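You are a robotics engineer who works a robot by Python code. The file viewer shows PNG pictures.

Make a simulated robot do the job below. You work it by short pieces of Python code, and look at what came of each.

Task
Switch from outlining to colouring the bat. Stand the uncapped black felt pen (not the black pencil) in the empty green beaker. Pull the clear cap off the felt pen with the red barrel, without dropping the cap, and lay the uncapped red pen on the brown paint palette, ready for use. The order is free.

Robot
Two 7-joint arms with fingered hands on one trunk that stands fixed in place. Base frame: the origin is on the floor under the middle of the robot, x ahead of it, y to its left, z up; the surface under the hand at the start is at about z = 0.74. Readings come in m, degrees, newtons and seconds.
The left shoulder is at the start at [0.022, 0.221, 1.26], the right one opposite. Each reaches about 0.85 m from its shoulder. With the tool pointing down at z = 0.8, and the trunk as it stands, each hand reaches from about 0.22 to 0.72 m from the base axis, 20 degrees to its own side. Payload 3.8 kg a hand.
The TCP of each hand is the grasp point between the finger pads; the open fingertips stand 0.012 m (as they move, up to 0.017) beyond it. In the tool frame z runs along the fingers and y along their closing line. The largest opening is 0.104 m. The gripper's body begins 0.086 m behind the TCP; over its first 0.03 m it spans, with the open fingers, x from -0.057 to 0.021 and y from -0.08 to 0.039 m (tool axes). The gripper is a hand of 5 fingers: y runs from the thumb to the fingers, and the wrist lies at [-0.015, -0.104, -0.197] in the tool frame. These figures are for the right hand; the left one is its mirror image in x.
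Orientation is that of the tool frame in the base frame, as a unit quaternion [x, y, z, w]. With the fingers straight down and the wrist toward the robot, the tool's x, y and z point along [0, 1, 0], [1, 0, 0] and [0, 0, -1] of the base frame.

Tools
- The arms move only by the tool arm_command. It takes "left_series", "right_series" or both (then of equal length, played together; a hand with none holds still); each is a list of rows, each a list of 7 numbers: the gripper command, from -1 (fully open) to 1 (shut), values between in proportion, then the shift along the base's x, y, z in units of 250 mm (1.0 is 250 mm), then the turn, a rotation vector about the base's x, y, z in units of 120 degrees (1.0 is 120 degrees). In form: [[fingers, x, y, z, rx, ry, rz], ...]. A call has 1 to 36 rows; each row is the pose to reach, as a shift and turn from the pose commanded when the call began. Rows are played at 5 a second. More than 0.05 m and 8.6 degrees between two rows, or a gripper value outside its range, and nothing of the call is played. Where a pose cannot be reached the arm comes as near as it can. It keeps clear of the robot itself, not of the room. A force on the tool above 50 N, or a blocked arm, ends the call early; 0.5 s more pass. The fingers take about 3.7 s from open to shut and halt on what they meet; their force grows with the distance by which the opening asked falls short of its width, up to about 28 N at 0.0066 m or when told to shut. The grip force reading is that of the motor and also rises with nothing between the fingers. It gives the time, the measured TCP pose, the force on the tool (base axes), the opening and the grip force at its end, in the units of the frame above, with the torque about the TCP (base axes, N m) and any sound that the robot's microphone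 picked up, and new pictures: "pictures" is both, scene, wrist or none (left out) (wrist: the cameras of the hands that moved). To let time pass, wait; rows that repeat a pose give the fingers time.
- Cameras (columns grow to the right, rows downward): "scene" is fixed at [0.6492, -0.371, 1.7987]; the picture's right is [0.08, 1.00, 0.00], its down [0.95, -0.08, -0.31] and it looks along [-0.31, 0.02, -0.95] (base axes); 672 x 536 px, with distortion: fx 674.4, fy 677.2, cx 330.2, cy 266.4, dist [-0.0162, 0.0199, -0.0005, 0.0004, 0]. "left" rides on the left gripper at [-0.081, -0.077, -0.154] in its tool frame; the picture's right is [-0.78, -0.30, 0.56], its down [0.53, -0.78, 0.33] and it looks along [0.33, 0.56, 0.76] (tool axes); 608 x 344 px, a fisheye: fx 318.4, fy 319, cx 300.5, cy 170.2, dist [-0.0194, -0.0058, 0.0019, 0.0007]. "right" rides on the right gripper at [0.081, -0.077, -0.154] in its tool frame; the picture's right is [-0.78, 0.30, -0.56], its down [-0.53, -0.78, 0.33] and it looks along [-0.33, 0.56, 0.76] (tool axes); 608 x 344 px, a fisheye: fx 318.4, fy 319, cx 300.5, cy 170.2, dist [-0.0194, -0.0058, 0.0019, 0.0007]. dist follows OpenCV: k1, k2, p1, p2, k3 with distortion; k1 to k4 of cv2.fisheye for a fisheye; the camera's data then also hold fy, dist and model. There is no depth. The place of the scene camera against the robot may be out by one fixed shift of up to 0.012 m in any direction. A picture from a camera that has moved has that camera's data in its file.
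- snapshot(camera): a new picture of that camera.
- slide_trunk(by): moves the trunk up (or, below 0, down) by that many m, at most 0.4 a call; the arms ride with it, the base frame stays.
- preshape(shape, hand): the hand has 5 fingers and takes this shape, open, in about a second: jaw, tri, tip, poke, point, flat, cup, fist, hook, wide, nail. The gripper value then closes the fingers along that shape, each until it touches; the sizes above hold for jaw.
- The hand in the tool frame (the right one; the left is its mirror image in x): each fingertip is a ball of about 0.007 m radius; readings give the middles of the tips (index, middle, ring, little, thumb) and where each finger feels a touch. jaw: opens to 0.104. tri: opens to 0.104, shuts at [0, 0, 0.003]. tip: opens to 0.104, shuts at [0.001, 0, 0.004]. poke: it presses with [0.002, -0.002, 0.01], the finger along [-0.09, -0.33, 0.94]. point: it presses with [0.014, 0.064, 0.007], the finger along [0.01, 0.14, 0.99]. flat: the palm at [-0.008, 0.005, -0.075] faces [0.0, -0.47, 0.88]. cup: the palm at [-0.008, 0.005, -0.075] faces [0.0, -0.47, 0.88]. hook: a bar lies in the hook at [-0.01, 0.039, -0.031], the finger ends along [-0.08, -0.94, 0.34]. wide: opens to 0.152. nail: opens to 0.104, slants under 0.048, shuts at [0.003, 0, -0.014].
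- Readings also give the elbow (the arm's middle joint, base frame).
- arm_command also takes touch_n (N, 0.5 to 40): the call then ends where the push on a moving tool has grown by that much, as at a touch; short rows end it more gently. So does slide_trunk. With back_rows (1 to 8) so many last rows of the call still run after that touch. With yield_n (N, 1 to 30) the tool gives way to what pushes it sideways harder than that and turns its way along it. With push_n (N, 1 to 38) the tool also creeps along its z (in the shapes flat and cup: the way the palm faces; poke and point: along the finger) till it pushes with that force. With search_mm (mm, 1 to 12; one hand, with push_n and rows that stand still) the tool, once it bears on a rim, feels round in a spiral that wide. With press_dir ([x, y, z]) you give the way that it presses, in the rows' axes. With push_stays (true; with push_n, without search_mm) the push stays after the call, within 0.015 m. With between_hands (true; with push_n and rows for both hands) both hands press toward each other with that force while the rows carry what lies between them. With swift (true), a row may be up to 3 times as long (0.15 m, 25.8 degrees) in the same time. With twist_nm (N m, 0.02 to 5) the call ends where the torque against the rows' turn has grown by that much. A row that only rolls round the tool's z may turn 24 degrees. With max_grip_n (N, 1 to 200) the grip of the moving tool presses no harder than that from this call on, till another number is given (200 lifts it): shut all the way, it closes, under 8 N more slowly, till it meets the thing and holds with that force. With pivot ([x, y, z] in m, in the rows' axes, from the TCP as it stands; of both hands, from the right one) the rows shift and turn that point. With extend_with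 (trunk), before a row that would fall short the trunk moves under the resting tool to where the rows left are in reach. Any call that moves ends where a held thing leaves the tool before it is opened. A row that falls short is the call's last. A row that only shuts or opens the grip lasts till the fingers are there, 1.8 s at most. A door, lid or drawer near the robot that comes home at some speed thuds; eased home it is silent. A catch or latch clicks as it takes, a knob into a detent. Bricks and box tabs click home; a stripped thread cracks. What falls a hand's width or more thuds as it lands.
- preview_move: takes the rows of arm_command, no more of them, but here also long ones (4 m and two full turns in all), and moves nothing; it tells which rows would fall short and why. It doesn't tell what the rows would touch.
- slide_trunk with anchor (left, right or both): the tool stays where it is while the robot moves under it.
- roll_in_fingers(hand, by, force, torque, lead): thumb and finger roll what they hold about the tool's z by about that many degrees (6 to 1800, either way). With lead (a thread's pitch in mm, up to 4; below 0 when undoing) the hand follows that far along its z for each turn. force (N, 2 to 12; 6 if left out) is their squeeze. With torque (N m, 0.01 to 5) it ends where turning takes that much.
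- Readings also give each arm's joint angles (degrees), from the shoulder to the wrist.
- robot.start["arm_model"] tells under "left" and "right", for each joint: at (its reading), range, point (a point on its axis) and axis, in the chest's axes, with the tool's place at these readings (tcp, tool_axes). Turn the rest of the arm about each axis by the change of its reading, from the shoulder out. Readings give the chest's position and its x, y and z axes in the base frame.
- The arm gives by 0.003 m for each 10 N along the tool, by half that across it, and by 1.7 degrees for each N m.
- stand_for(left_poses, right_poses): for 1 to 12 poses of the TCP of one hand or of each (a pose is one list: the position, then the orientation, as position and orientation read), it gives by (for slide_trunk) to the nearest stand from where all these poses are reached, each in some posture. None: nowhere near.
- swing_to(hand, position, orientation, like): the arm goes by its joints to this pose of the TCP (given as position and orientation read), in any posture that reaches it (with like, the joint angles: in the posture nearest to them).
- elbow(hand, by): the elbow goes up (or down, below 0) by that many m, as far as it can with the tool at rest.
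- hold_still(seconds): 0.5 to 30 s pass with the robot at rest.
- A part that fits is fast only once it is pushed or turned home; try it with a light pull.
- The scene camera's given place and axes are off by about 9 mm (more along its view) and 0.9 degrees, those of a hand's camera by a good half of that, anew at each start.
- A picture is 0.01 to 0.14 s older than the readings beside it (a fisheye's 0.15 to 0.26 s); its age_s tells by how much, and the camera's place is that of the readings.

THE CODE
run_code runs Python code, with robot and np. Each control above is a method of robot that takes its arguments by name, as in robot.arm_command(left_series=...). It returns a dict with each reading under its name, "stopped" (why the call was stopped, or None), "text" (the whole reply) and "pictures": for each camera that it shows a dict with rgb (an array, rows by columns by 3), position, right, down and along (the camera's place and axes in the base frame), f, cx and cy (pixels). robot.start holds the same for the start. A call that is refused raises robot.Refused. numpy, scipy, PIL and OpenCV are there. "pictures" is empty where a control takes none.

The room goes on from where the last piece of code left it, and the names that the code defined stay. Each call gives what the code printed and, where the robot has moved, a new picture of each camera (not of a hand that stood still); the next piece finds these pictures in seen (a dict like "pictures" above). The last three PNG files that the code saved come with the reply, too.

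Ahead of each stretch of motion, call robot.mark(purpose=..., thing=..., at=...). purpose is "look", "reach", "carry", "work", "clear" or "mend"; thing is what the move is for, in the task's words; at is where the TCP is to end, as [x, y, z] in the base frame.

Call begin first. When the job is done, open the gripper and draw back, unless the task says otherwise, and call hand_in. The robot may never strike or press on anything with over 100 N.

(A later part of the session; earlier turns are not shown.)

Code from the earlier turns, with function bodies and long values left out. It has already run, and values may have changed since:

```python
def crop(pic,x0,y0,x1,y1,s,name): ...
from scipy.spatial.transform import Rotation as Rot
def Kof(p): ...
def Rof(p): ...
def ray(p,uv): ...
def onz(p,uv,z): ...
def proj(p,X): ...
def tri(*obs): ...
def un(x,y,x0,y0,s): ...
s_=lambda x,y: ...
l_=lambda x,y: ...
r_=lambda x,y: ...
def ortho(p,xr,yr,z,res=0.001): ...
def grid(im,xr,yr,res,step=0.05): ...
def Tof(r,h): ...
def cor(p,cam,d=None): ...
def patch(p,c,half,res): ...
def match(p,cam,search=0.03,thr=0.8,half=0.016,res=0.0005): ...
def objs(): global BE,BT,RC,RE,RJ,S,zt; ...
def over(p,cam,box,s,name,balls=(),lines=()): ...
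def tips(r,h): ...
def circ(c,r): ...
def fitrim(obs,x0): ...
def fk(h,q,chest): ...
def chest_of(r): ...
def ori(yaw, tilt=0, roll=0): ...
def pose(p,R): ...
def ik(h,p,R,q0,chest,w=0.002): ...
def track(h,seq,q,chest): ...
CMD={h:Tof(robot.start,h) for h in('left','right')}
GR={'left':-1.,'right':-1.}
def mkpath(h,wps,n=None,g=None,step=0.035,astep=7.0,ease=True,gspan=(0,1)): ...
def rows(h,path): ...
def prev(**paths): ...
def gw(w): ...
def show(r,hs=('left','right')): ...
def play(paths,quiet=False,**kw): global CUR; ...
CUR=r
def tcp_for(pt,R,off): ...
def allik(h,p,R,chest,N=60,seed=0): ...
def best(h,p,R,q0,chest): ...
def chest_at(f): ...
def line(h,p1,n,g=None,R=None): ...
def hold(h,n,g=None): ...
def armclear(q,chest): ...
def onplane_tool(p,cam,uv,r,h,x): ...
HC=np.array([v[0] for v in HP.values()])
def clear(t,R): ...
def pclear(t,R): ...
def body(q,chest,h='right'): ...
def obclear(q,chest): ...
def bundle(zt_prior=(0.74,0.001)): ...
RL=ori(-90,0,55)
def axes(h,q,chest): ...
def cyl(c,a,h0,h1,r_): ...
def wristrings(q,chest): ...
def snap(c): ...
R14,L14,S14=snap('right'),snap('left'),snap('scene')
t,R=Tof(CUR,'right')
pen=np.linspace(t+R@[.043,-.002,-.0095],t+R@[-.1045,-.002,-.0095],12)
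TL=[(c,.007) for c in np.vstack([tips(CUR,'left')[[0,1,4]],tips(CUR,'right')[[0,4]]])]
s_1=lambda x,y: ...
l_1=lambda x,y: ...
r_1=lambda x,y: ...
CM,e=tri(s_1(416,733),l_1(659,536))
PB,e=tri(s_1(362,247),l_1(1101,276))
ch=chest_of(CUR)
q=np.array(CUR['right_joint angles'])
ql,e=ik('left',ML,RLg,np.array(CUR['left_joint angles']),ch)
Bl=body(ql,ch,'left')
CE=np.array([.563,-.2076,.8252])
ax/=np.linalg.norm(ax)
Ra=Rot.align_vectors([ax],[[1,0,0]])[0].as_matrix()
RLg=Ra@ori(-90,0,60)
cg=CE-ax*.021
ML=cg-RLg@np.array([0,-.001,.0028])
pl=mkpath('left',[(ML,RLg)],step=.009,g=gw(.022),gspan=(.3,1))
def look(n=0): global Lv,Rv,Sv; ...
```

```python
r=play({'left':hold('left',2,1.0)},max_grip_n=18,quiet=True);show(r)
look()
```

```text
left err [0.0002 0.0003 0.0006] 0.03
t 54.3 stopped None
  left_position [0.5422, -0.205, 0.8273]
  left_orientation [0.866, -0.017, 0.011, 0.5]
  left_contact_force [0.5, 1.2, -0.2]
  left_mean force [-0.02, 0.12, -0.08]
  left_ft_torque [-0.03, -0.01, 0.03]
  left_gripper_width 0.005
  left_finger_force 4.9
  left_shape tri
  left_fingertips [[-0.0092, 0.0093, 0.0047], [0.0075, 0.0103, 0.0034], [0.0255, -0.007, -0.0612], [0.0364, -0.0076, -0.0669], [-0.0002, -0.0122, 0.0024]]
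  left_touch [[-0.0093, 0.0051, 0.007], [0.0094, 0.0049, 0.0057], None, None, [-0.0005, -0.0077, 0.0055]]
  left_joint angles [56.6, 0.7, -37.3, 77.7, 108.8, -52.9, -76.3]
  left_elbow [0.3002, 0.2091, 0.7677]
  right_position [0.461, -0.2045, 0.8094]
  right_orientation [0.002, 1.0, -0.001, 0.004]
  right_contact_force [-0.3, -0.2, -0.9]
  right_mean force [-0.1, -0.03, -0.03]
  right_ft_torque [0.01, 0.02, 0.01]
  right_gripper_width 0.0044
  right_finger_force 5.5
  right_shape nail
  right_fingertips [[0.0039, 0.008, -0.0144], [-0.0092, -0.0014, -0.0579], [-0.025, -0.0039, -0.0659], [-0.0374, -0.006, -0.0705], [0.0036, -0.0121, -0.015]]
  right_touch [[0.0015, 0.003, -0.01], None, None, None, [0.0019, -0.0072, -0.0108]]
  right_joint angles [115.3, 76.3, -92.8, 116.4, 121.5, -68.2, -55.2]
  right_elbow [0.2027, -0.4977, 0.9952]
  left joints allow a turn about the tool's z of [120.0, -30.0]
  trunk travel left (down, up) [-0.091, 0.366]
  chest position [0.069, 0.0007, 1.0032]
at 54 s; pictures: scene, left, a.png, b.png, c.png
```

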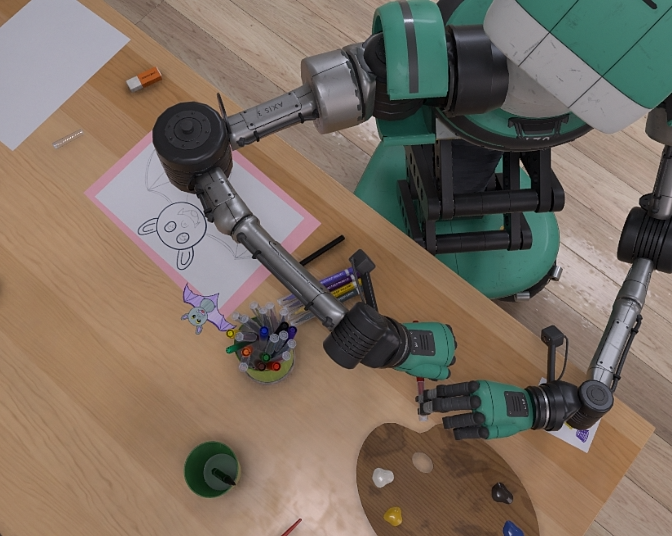

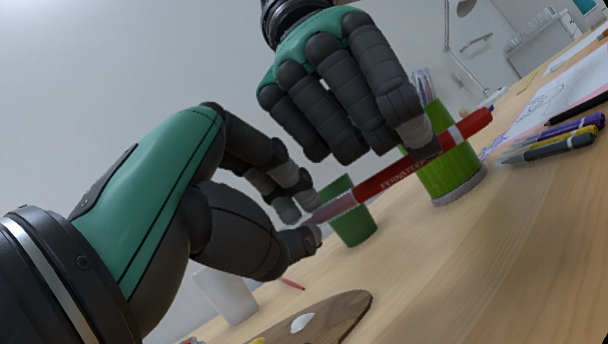

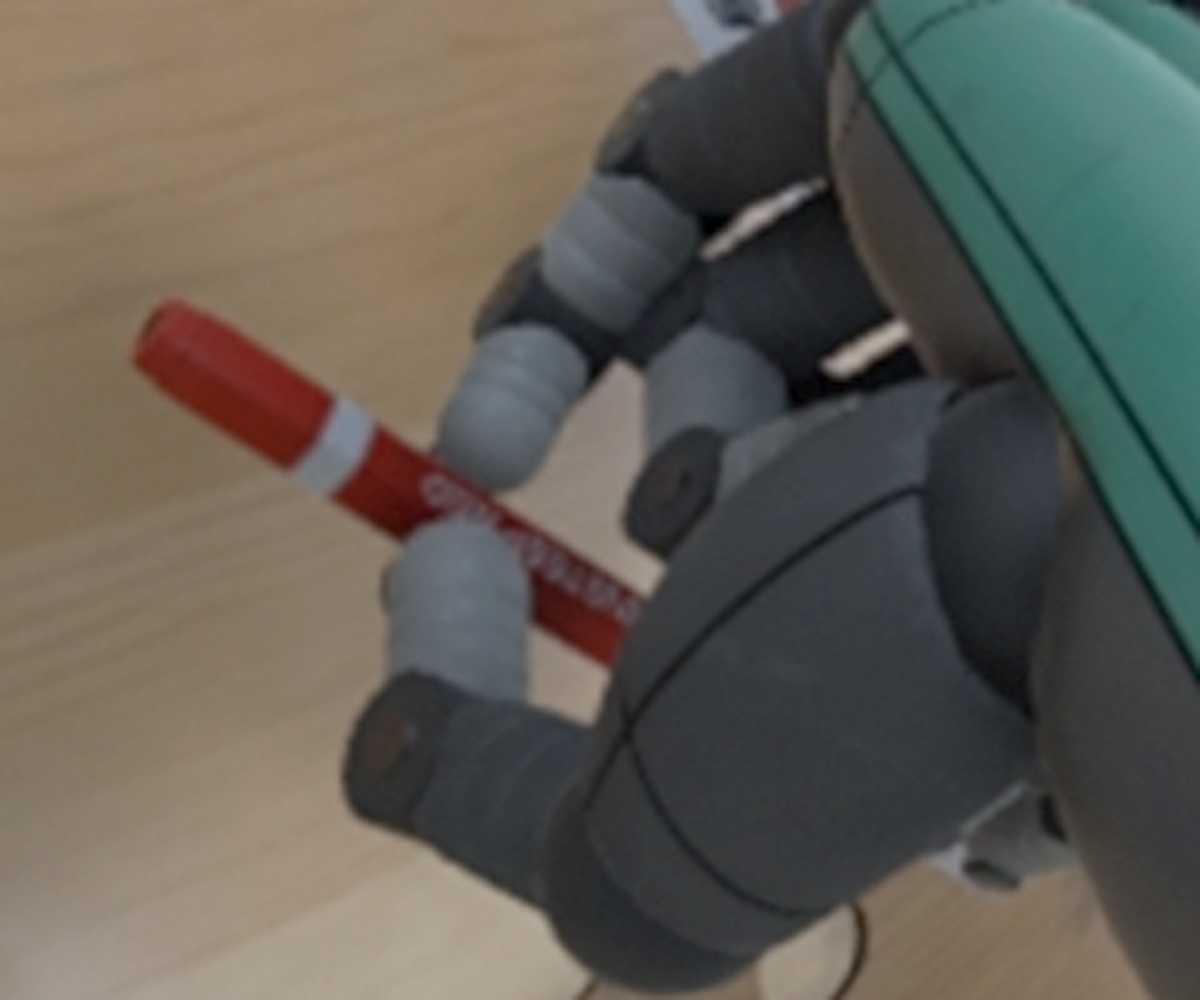

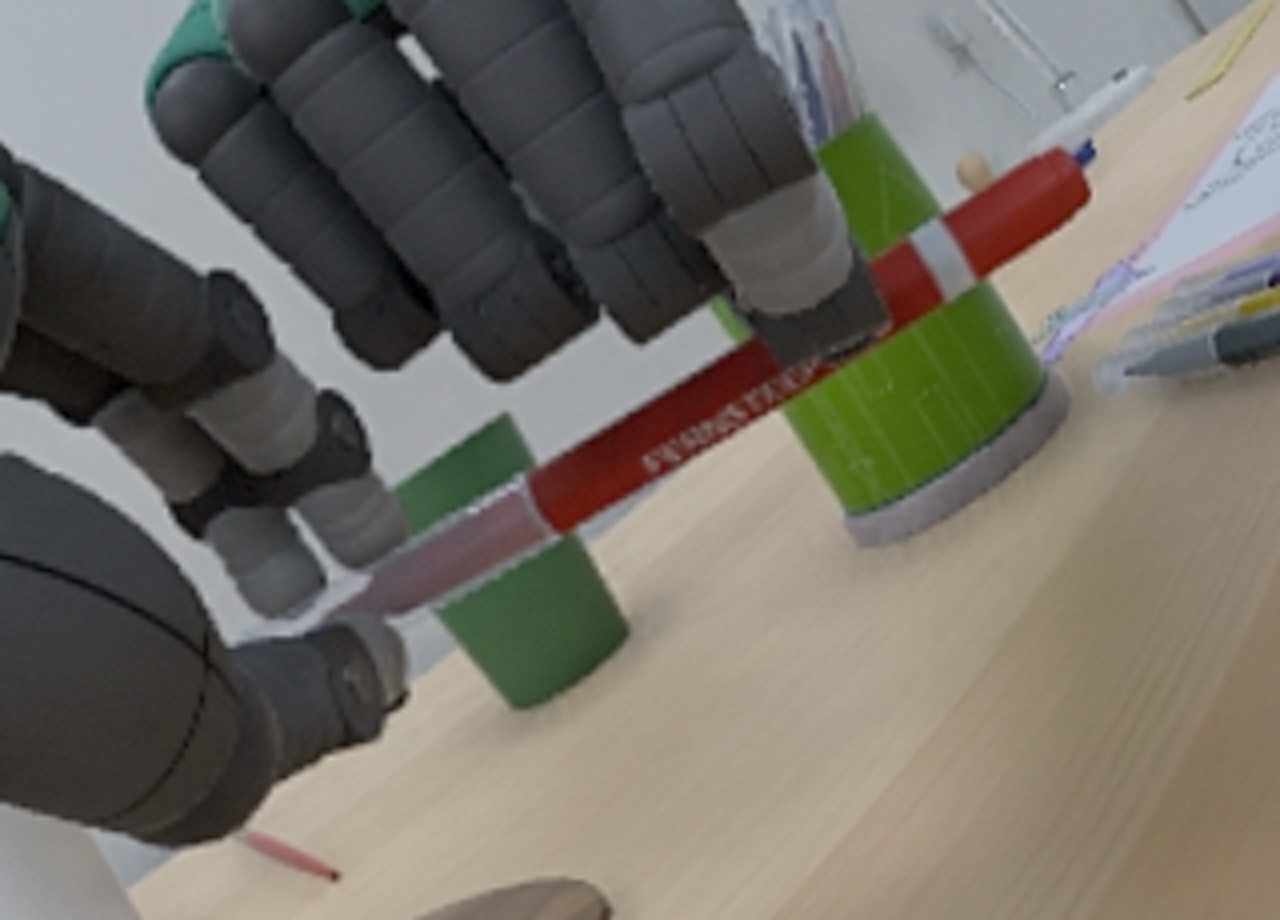

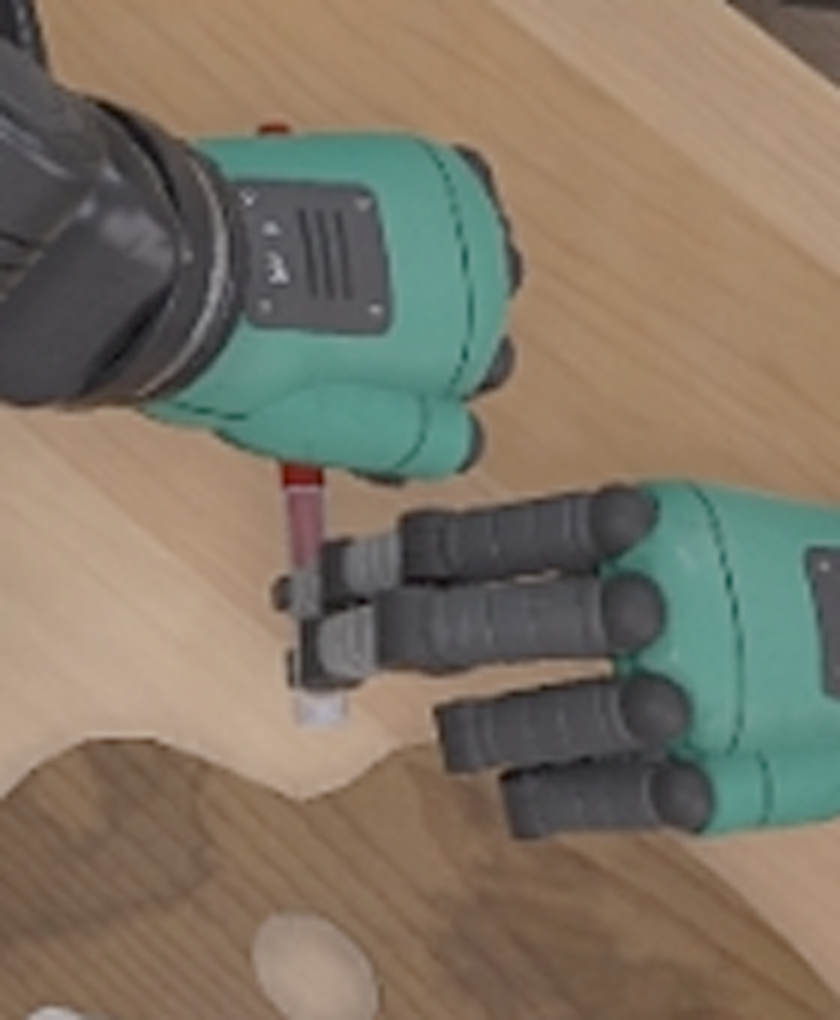

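```python
ax=np.array([.999,-.045,.024]);ax/=np.linalg.norm(ax)
t,R=Tof(CUR,'left');cg=CMD['left'][0]+R@[0,-.0014,.0062]
Ra=Rot.align_vectors([ax],[[1,0,0]])[0].as_matrix();RLg=Ra@ori(-90,0,60)
ML=cg-RLg@np.array([-.001,-.001,-.0012]);print(ML)
robot.mark(purpose='mend',thing='clear cap of the red felt pen',at=[float(v) for v in ML])
pl=hold('left',1,gw(.017));GR['left']=gw(.017);pl+=line('left',ML,2,R=RLg)
r=play({'left':pl},quiet=True);show(r)
look(1)
```

```text
[ 0.543  -0.2115  0.8227]
left err [-0.0008 -0.0002  0.0013] 0.38
t 56.2 stopped None
  left_position [0.5422, -0.2117, 0.824]
  left_orientation [0.866, -0.024, 0.002, 0.499]
  left_contact_force [0.1, 0.4, 0.4]
  left_ft_torque [0.05, 0.0, 0.0]
  left_gripper_width 0.0159
  left_finger_force 0.1
  left_shape tri
  left_fingertips [[-0.0086, 0.0164, 0.0037], [0.0082, 0.0154, 0.0043], [0.0253, -0.0082, -0.0554], [0.0363, -0.0082, -0.0625], [-0.0002, -0.0157, 0.0026]]
  left_joint angles [57.6, -0.9, -37.4, 74.5, 109.5, -54.4, -77.7]
  left_elbow [0.3051, 0.1993, 0.773]
  right_position [0.461, -0.2044, 0.8094]
  right_orientation [0.002, 1.0, -0.001, 0.004]
  right_contact_force [-0.8, 0.2, -0.2]
  right_ft_torque [0.02, -0.04, 0.0]
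  right_gripper_width 0.0044
  right_finger_force 6.4
  right_shape nail
  right_fingertips [[0.0039, 0.008, -0.0144], [-0.0092, -0.0014, -0.0579], [-0.025, -0.0039, -0.0659], [-0.0374, -0.006, -0.0705], [0.0036, -0.0121, -0.015]]
  right_touch [[0.0009, 0.0028, -0.0086], None, None, None, [0.0027, -0.0072, -0.0108]]
  right_joint angles [115.3, 76.3, -92.8, 116.4, 121.5, -68.2, -55.2]
  right_elbow [0.2027, -0.4977, 0.9952]
  left joints allow a turn about the tool's z of [110.0, -30.0]
  trunk travel left (down, up) [-0.091, 0.366]
  chest position [0.069, 0.0007, 1.0032]
at 56 s; pictures: scene, left, a.png, b.png, c.png
```

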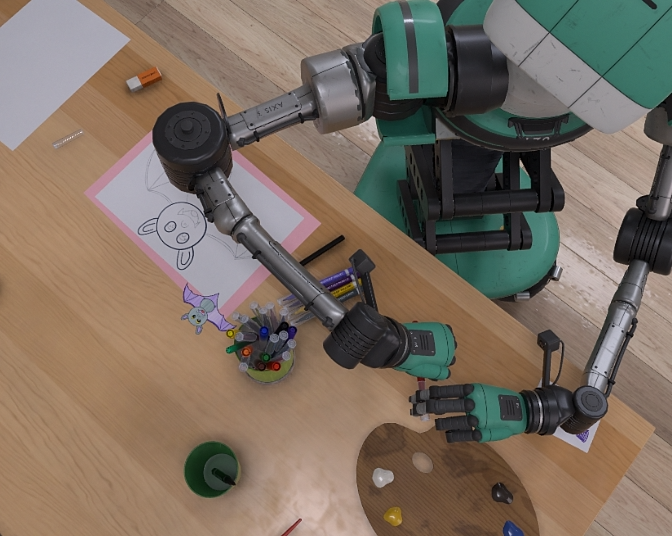

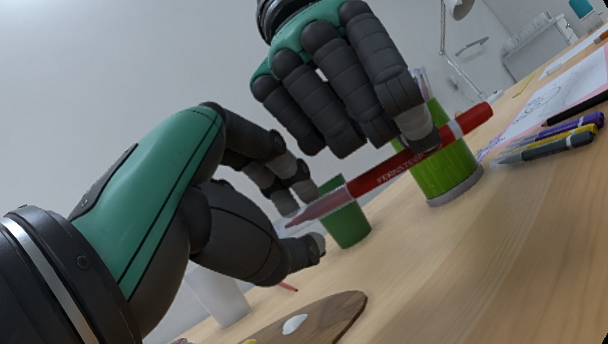

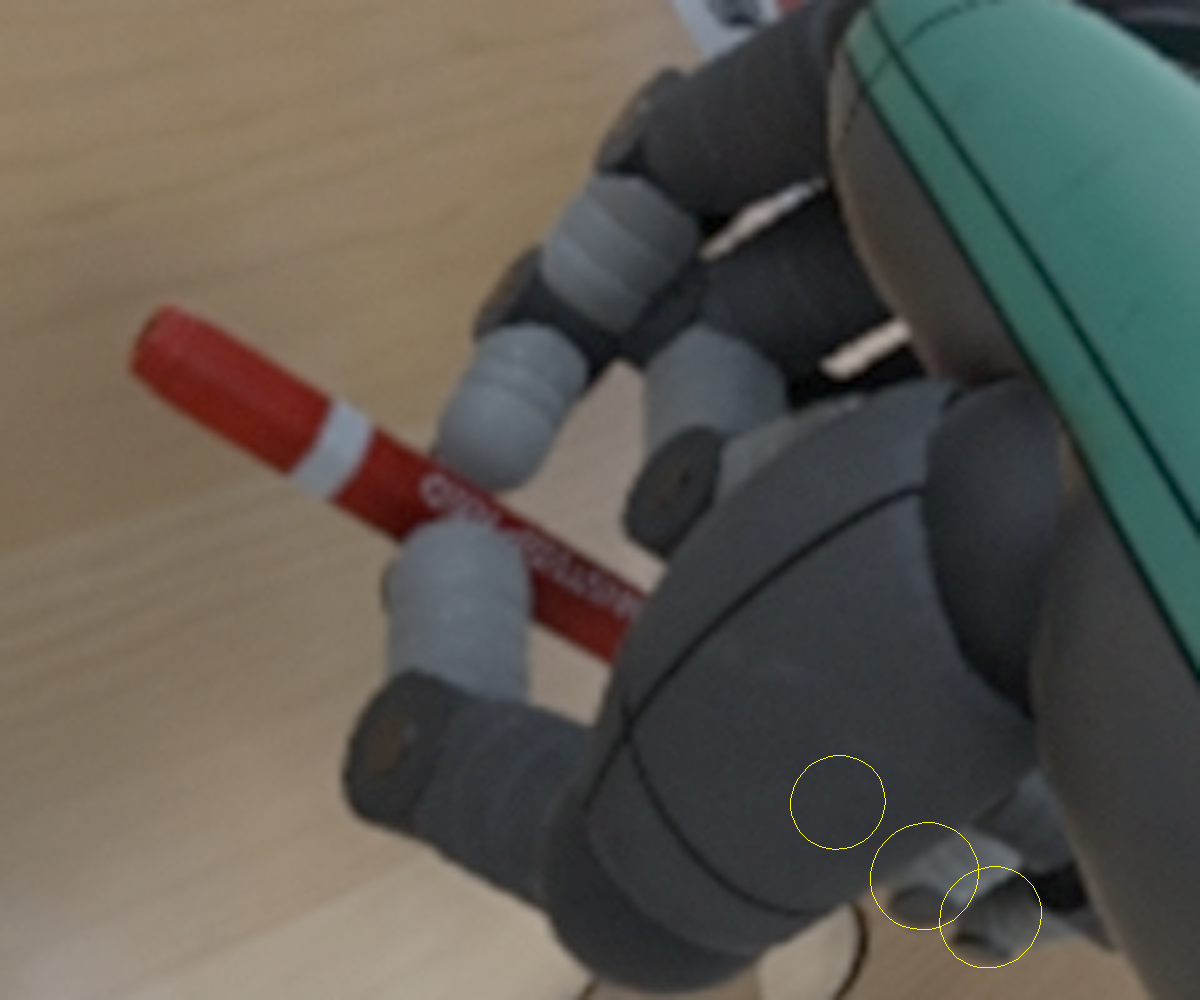

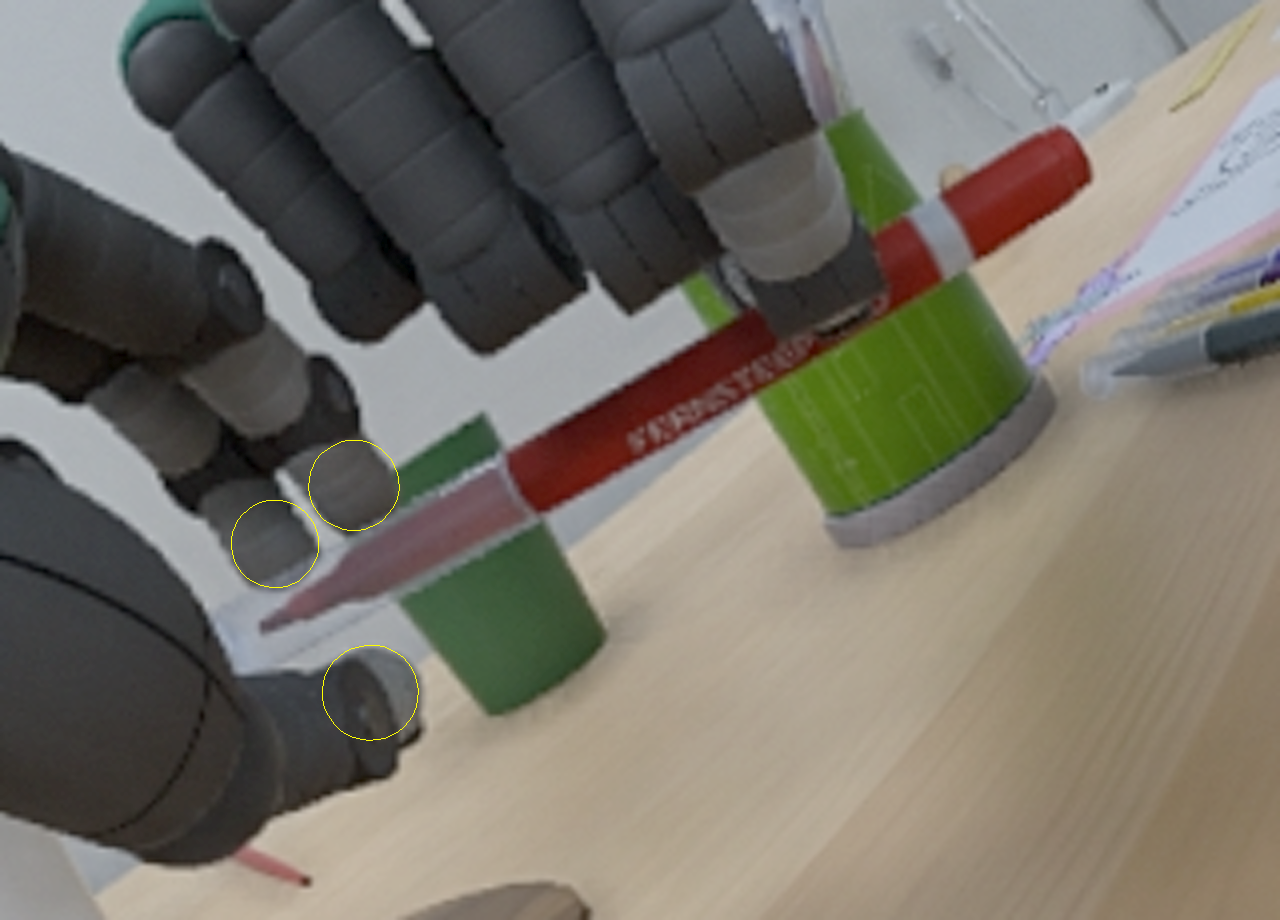

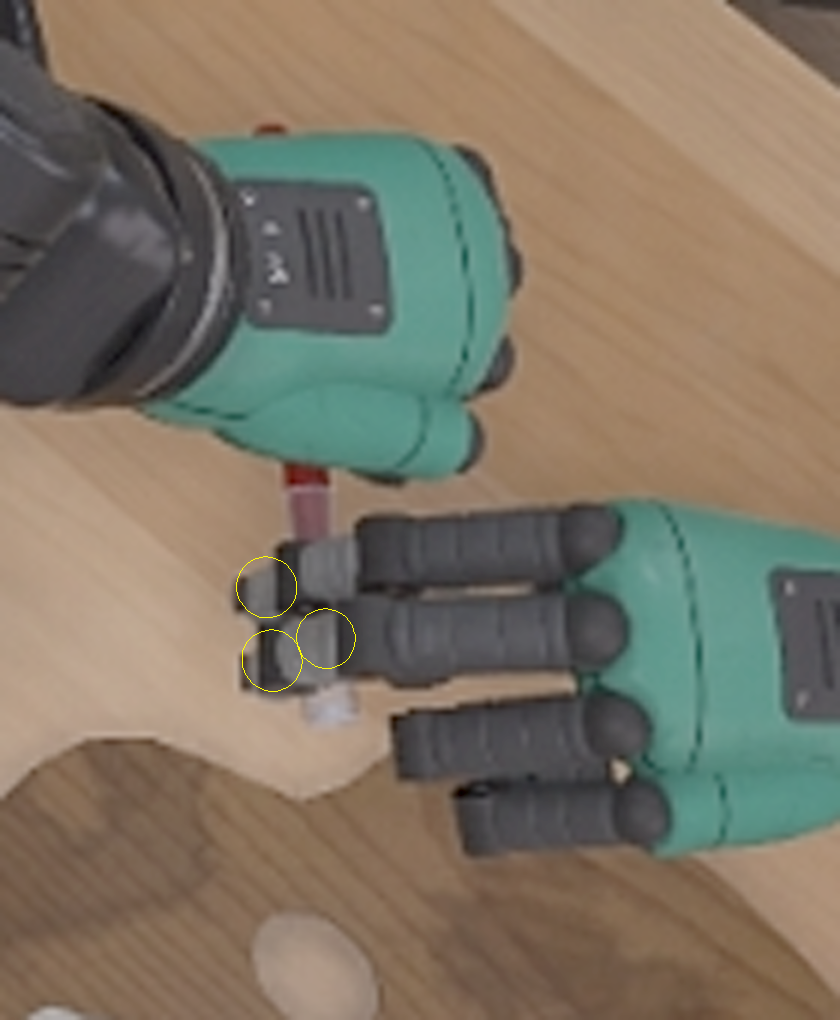

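```python
r=play({'left':hold('left',2,1.0)},max_grip_n=18,quiet=True);show(r)
look()
```

```text
left err [-0.0008 -0.0001  0.0012] 0.27
t 57.9 stopped None
  left_position [0.5422, -0.2116, 0.8239]
  left_orientation [0.866, -0.024, 0.001, 0.5]
  left_contact_force [0.8, 0.1, -0.4]
  left_mean force [-0.09, -0.15, 0.02]
  left_ft_torque [-0.01, 0.02, 0.02]
  left_gripper_width 0.0015
  left_finger_force 18.0
  left_shape tri
  left_fingertips [[-0.0075, 0.0074, 0.0028], [0.0091, 0.0029, 0.0024], [0.0251, -0.0079, -0.0612], [0.0361, -0.0076, -0.0667], [-0.0016, -0.0001, 0.0]]
  left_touch [[-0.0088, 0.012, -0.0122], None, None, None, None]
  left_joint angles [57.6, -0.9, -37.4, 74.5, 109.5, -54.4, -77.6]
  left_elbow [0.3051, 0.1993, 0.773]
  right_position [0.4609, -0.2044, 0.8093]
  right_orientation [0.001, 1.0, -0.001, 0.004]
  right_contact_force [-0.7, 1.2, -0.6]
  right_mean force [-0.33, 0.22, 0.0]
  right_ft_torque [0.0, 0.0, 0.04]
  right_gripper_width 0.0045
  right_finger_force 6.7
  right_shape nail
  right_fingertips [[0.0039, 0.008, -0.0144], [-0.0092, -0.0014, -0.0579], [-0.025, -0.0039, -0.0659], [-0.0374, -0.006, -0.0705], [0.0017, -0.0121, -0.0143]]
  right_touch [[-0.0005, 0.0034, -0.0089], None, None, None, [0.0035, -0.0073, -0.0108]]
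  right_joint angles [115.3, 76.3, -92.8, 116.4, 121.5, -68.2, -55.2]
  right_elbow [0.2027, -0.4977, 0.9952]
  left joints allow a turn about the tool's z of [110.0, -30.0]
  trunk travel left (down, up) [-0.091, 0.366]
  chest position [0.069, 0.0007, 1.0032]
at 58 s; pictures: scene, left, a.png, b.png, c.png
```

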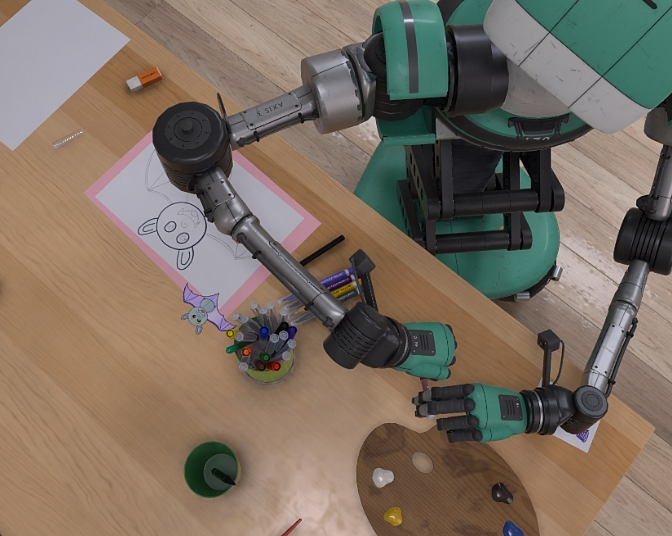

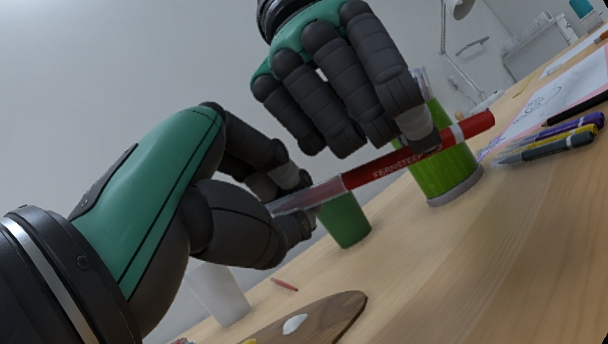

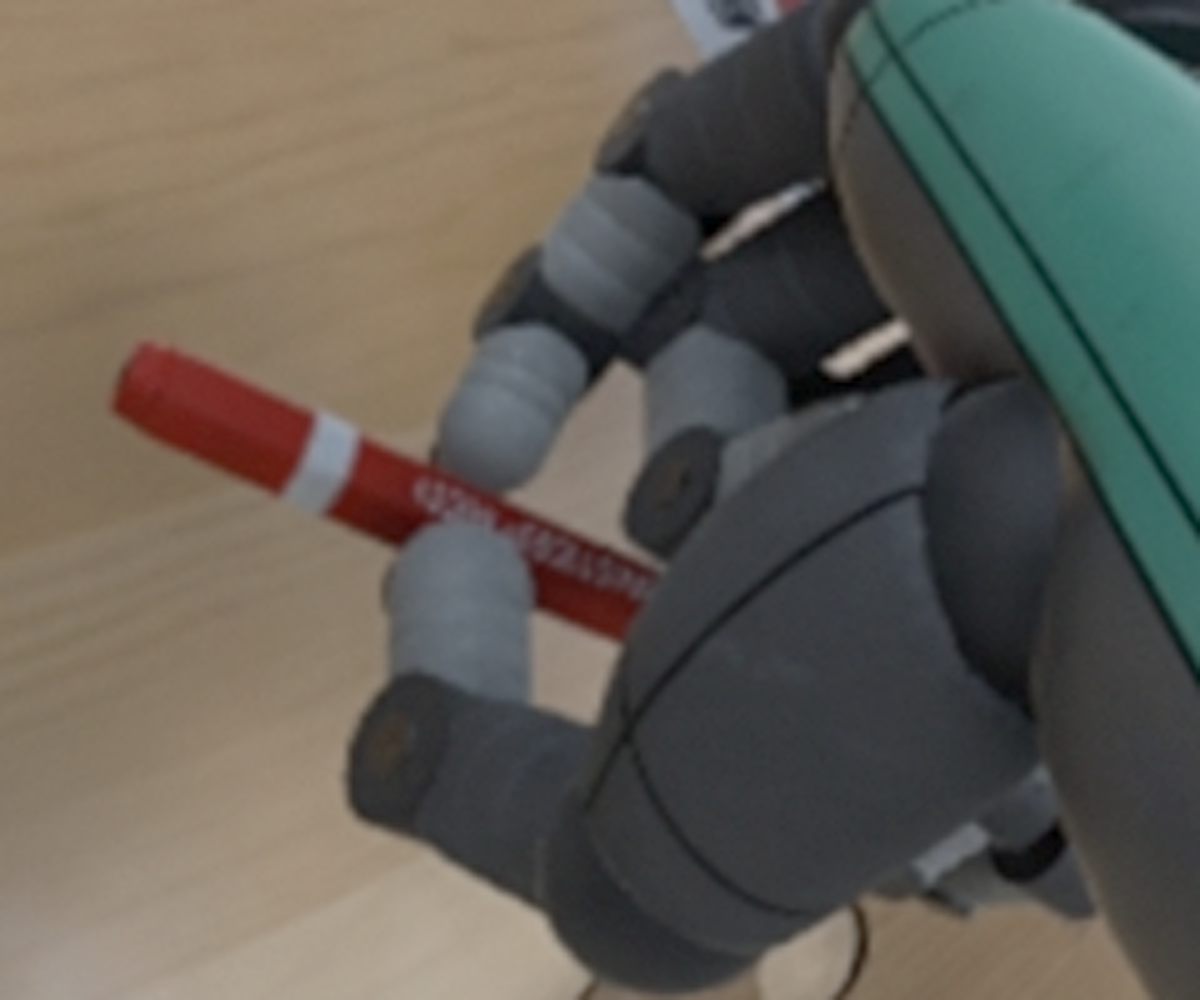

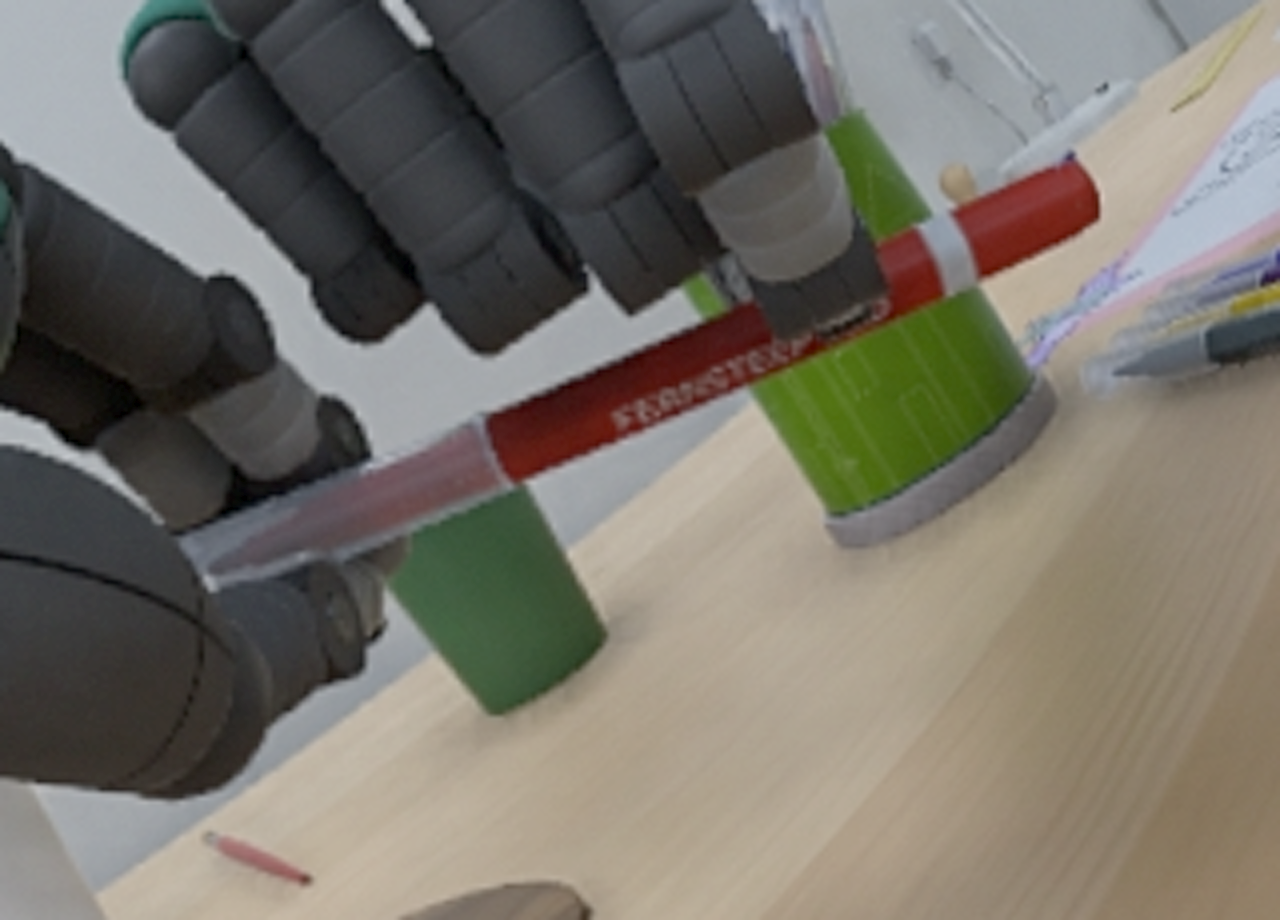

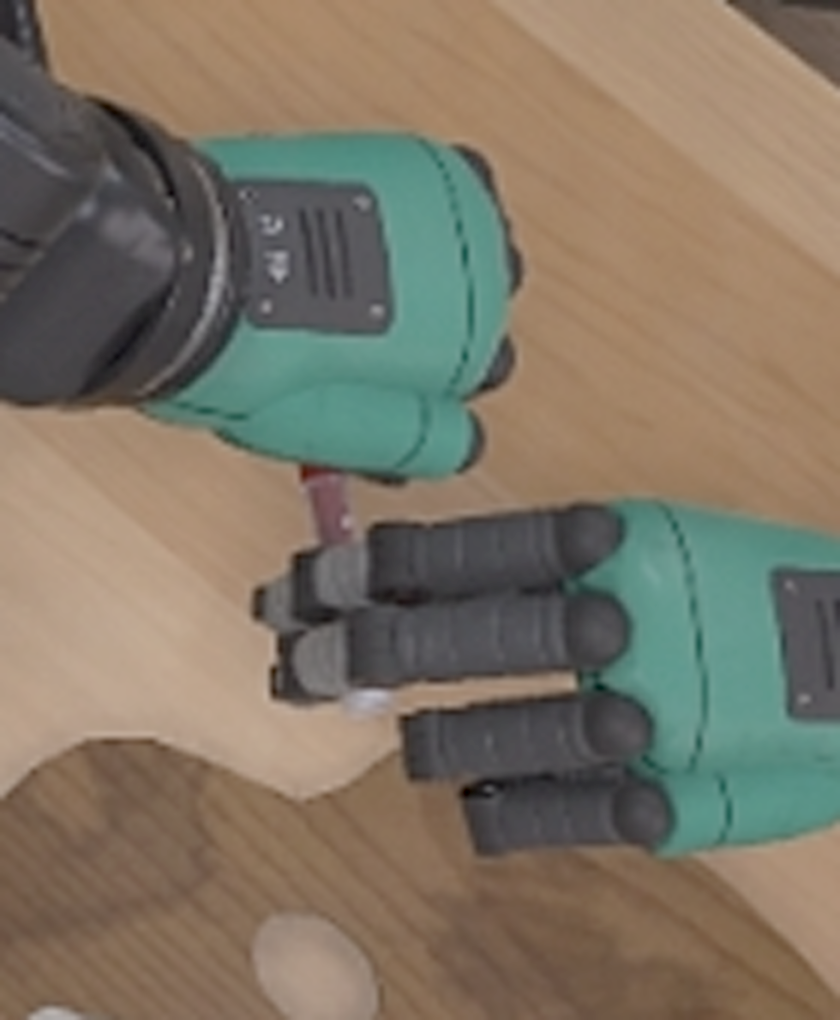

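```python
back=ML+RLg@np.array([.006,.004,-.046])
robot.mark(purpose='mend',thing='clear cap of the red felt pen',at=[float(v) for v in back])
pl=hold('left',1,gw(.034));GR['left']=gw(.034)
pl+=mkpath('left',[(ML+RLg@np.array([.001,.004,-.012]),RLg),(back,RLg)],step=.012,g=gw(.06))
r=play({'left':pl},quiet=True)
print(r['stopped'],r.get('right_touch'),r.get('left_touch'))
assert not r['stopped']
r=robot.preshape(shape='nail',hand='left');GR['left']=-1.;CUR=r;show(r)
look()
```

```text
left err [0.0006 0.0017 0.0006] 0.44
None [[0.0005, 0.0028, -0.0082], None, None, None, [0.0016, -0.0061, -0.0113]] None
t 61.7 stopped None
  left_position [0.5505, -0.1725, 0.8499]
  left_orientation [0.866, -0.025, 0.001, 0.5]
  left_contact_force [0.2, -0.1, 0.2]
  left_ft_torque [0.0, 0.0, 0.02]
  left_gripper_width 0.1002
  left_finger_force 0.0
  left_shape nail
  left_fingertips [[-0.0004, 0.0555, 0.0032], [0.009, -0.0039, -0.0429], [0.0251, -0.0072, -0.0565], [0.0359, -0.0079, -0.0616], [0.0004, -0.0593, 0.0018]]
  left_joint angles [58.4, 3.6, -34.7, 79.5, 110.2, -56.6, -72.7]
  left_elbow [0.3061, 0.2237, 0.7771]
  right_position [0.461, -0.2044, 0.8094]
  right_orientation [0.002, 1.0, 0.0, 0.004]
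  right_contact_force [-0.1, -0.1, 0.5]
  right_ft_torque [-0.02, 0.02, 0.01]
  right_gripper_width 0.0044
  right_finger_force 6.0
  right_shape nail
  right_fingertips [[0.0039, 0.008, -0.0144], [-0.0092, -0.0014, -0.0579], [-0.025, -0.0039, -0.0659], [-0.0374, -0.006, -0.0705], [0.0033, -0.012, -0.0145]]
  right_touch [[-0.0002, 0.003, -0.0092], None, None, None, [0.0024, -0.006, -0.0114]]
  right_joint angles [115.3, 76.3, -92.8, 116.4, 121.5, -68.2, -55.2]
  right_elbow [0.2027, -0.4977, 0.9952]
  trunk travel left (down, up) [-0.091, 0.366]
  chest position [0.069, 0.0007, 1.0032]
at 62 s; pictures: scene, left, a.png, b.png, c.png
```

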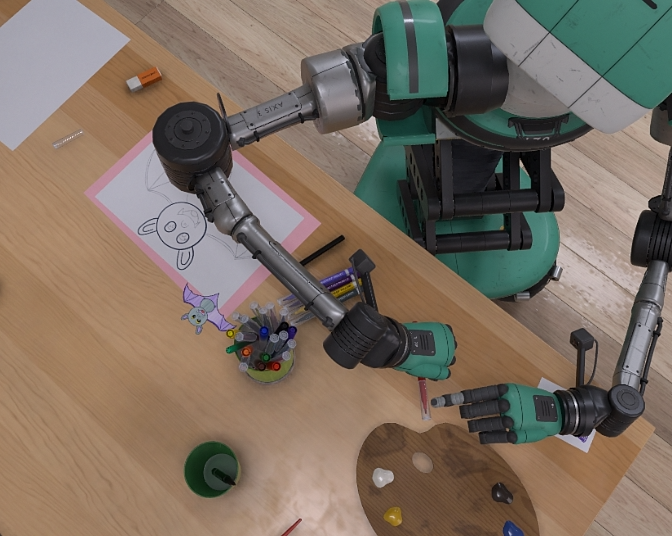

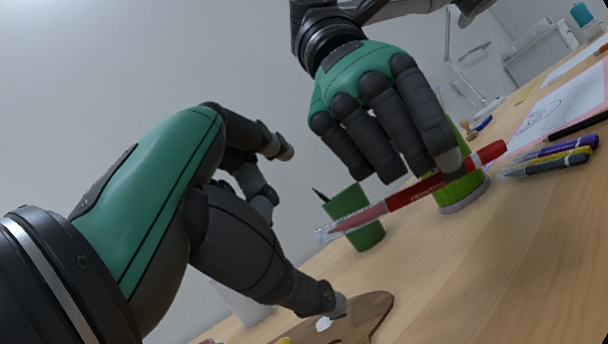

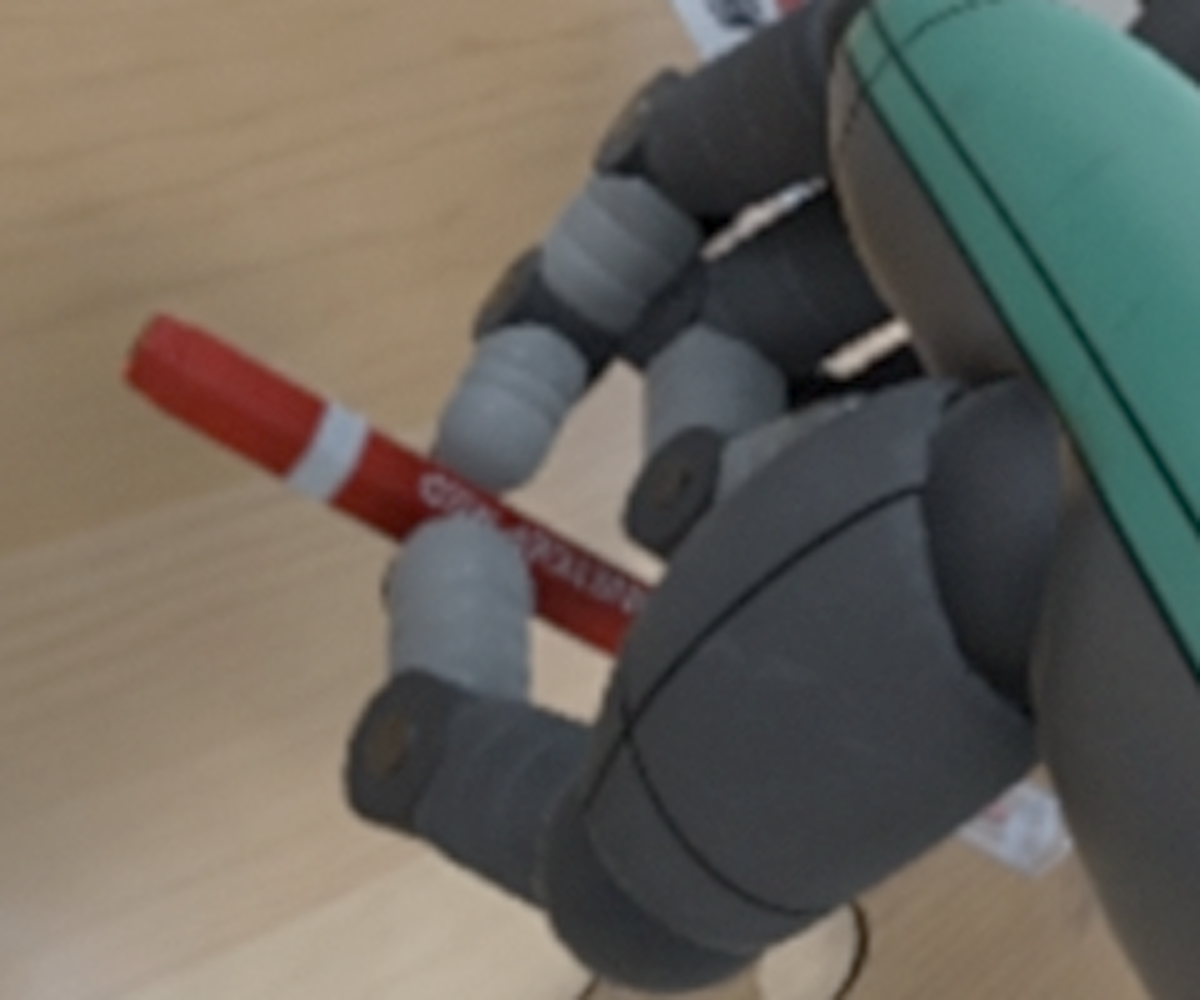

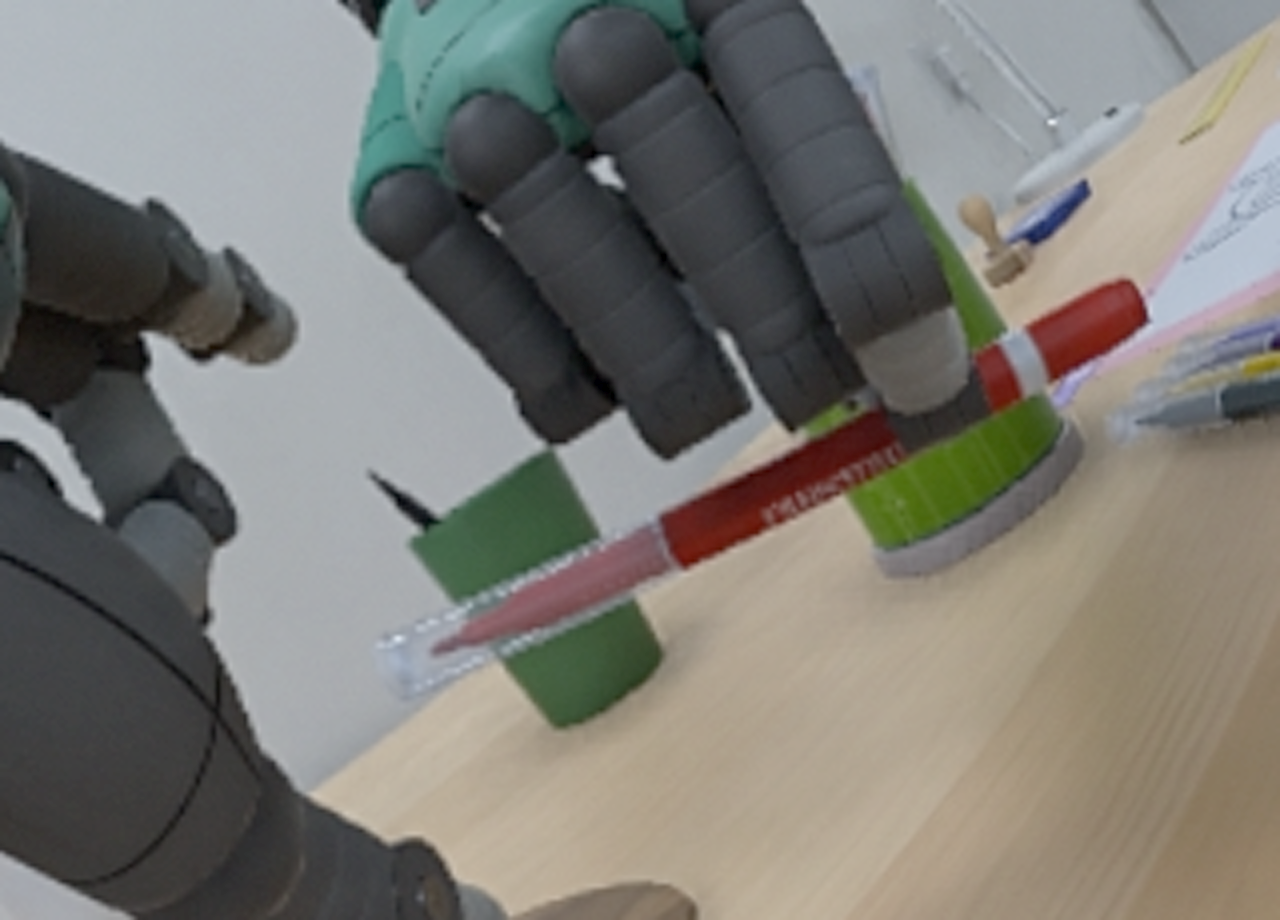

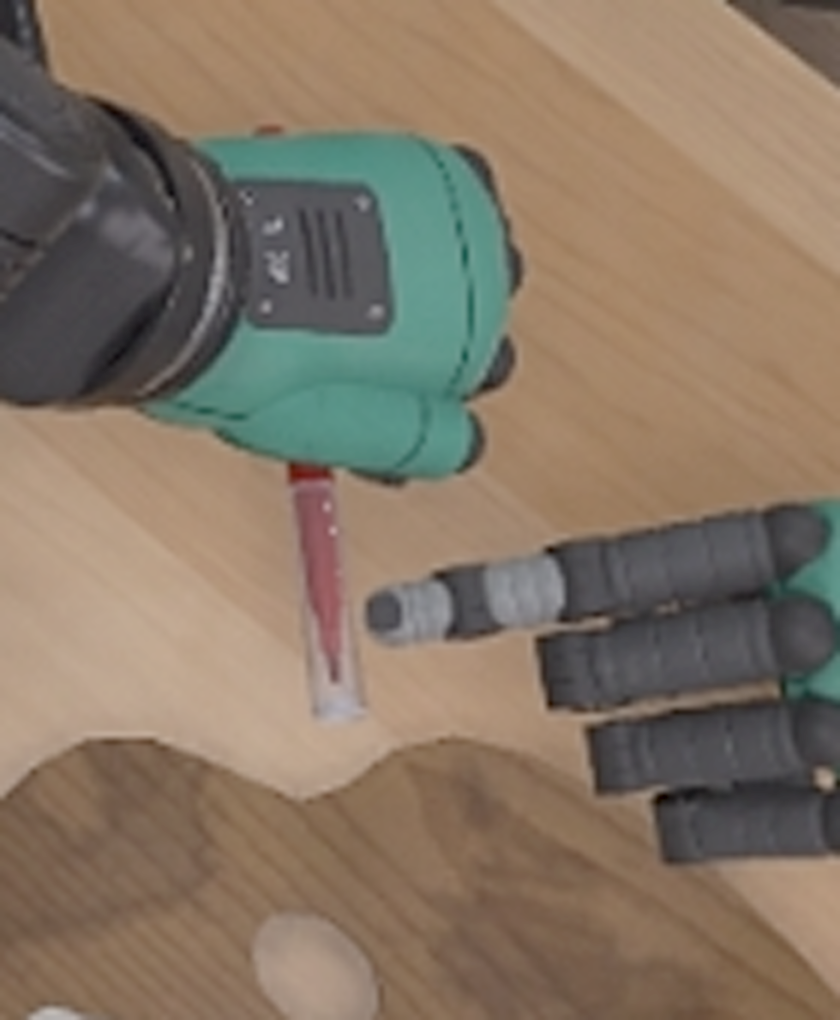

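```python
s_1=lambda x,y:(cor(Sv,'scene'),un(x,y,370,300,6));l_1=lambda x,y:(cor(Lv,'left'),un(x,y,220,70,4));r_1=lambda x,y:(cor(Rv,'right'),un(x,y,220,120,5))
CE,e=tri(s_1(338,717),l_1(388,672));print('cap end',CE,e,tri(s_1(338,717),l_1(388,672),r_1(1043,843)))
CM,e=tri(s_1(311,480),l_1(667,546));print('mouth',CM,e)
PB,e=tri(s_1(266,128),l_1(1140,298));print('back',PB,e,tri(s_1(266,128),l_1(1140,298),r_1(143,345)))
ax=(CE-PB)/np.linalg.norm(CE-PB);print(ax,np.linalg.norm(CE-PB),np.linalg.norm(CE-CM))
# finger-level model (right tool frame), from the side pictures
def handmodel(t,R,h):
    m=np.array([1 if h=='right' else -1,1,1]);out=[]
    ch_={'idx':[(.013,.034,-.082),(.009,.044,-.040),(.005,.027,-.022),(.003,.012,-.014)],
         'mid':[(-.008,.036,-.08),(-.009,.027,-.038),(-.009,.003,-.037)],
         'ring':[(-.028,.031,-.081),(-.027,.022,-.04),(-.026,0,-.043)],
         'lit':[(-.047,.026,-.085),(-.044,.017,-.046),(-.04,-.004,-.05)],
         'pl':[(-.047,.026,-.085),(-.044,-.04,-.12)],'pi':[(.013,.034,-.082),(.011,-.04,-.12)]}
    for k,v in ch_.items():
        for a,b in zip(v[:-1],v[1:]): out+=[(t+R@(m*p_),.011 if k[0]=='p' else .009,k) for p_ in np.linspace(a,b,6)]
    return out
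Ra=Rot.align_vectors([ax],[[1,0,0]])[0].as_matrix()
for ro in(60,66,72):
  for tl in(0,4):
    RLg=Ra@ori(-90,tl,ro);cg=CE-ax*.020
    ML=cg-RLg@np.array([-.002,-.0015,-.0105])
    ql,e=ik('left',ML,RLg,np.array(CUR['left_joint angles']),ch);Bl=body(ql,ch,'left')
    print(ro,tl,ML,ql.round(),min((round(float(np.linalg.norm(a[0]-b[0])-a[1]-b[1]),3),a[2],b[2]) for a in handmodel(*Tof(CUR,'right'),'right') for b in handmodel(ML,RLg,'left')),min((round(b[0][2]-b[1],3),b[2]) for b in Bl if b[0][0]-b[0][1]>.36))
```

```text
cap end [ 0.5631 -0.2094  0.8326] [0.0006 0.0006] (array([ 0.5629, -0.2089,  0.8327]), array([0.0008, 0.0007, 0.0006]))
mouth [ 0.5076 -0.2075  0.8259] [0.0003 0.0003]
back [ 0.4177 -0.2059  0.8151] [0.0002 0.0002] (array([ 0.4182, -0.2051,  0.8158]), array([0.0009, 0.0006, 0.001 ]))
[ 0.9926 -0.0242  0.1192] 0.1464266487645214 0.05592211777180946
60 0 [ 0.5454 -0.2188  0.8265] [ 58.  -2. -37.  74. 108. -54. -82.] (-0.0, 'pl', 'idx') (np.float64(0.78), 'fore')
60 4 [ 0.5447 -0.2189  0.8263] [ 60.  -3. -37.  70. 110. -58. -82.] (0.004, 'pl', 'idx') (np.float64(0.779), 'fore')
66 0 [ 0.5453 -0.2192  0.8275] [ 55.  -5. -34.  71. 113. -57. -90.] (0.002, 'pl', 'idx') (np.float64(0.764), 'fore')
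66 4 [ 0.5446 -0.2193  0.8274] [ 58.  -6. -34.  67. 115. -61. -89.] (0.005, 'pl', 'idx') (np.float64(0.765), 'fore')
72 0 [ 0.5451 -0.2194  0.8286] [ 54.  -8. -31.  67. 117. -60. -96.] (0.005, 'lit', 'idx') (np.float64(0.745), 'wrist')
72 4 [ 0.5444 -0.2195  0.8285] [ 57.  -8. -31.  62. 119. -64. -96.] (0.007, 'pl', 'idx') (np.float64(0.746), 'wrist')
at 62 s; pictures: none, as the robot has not moved
```

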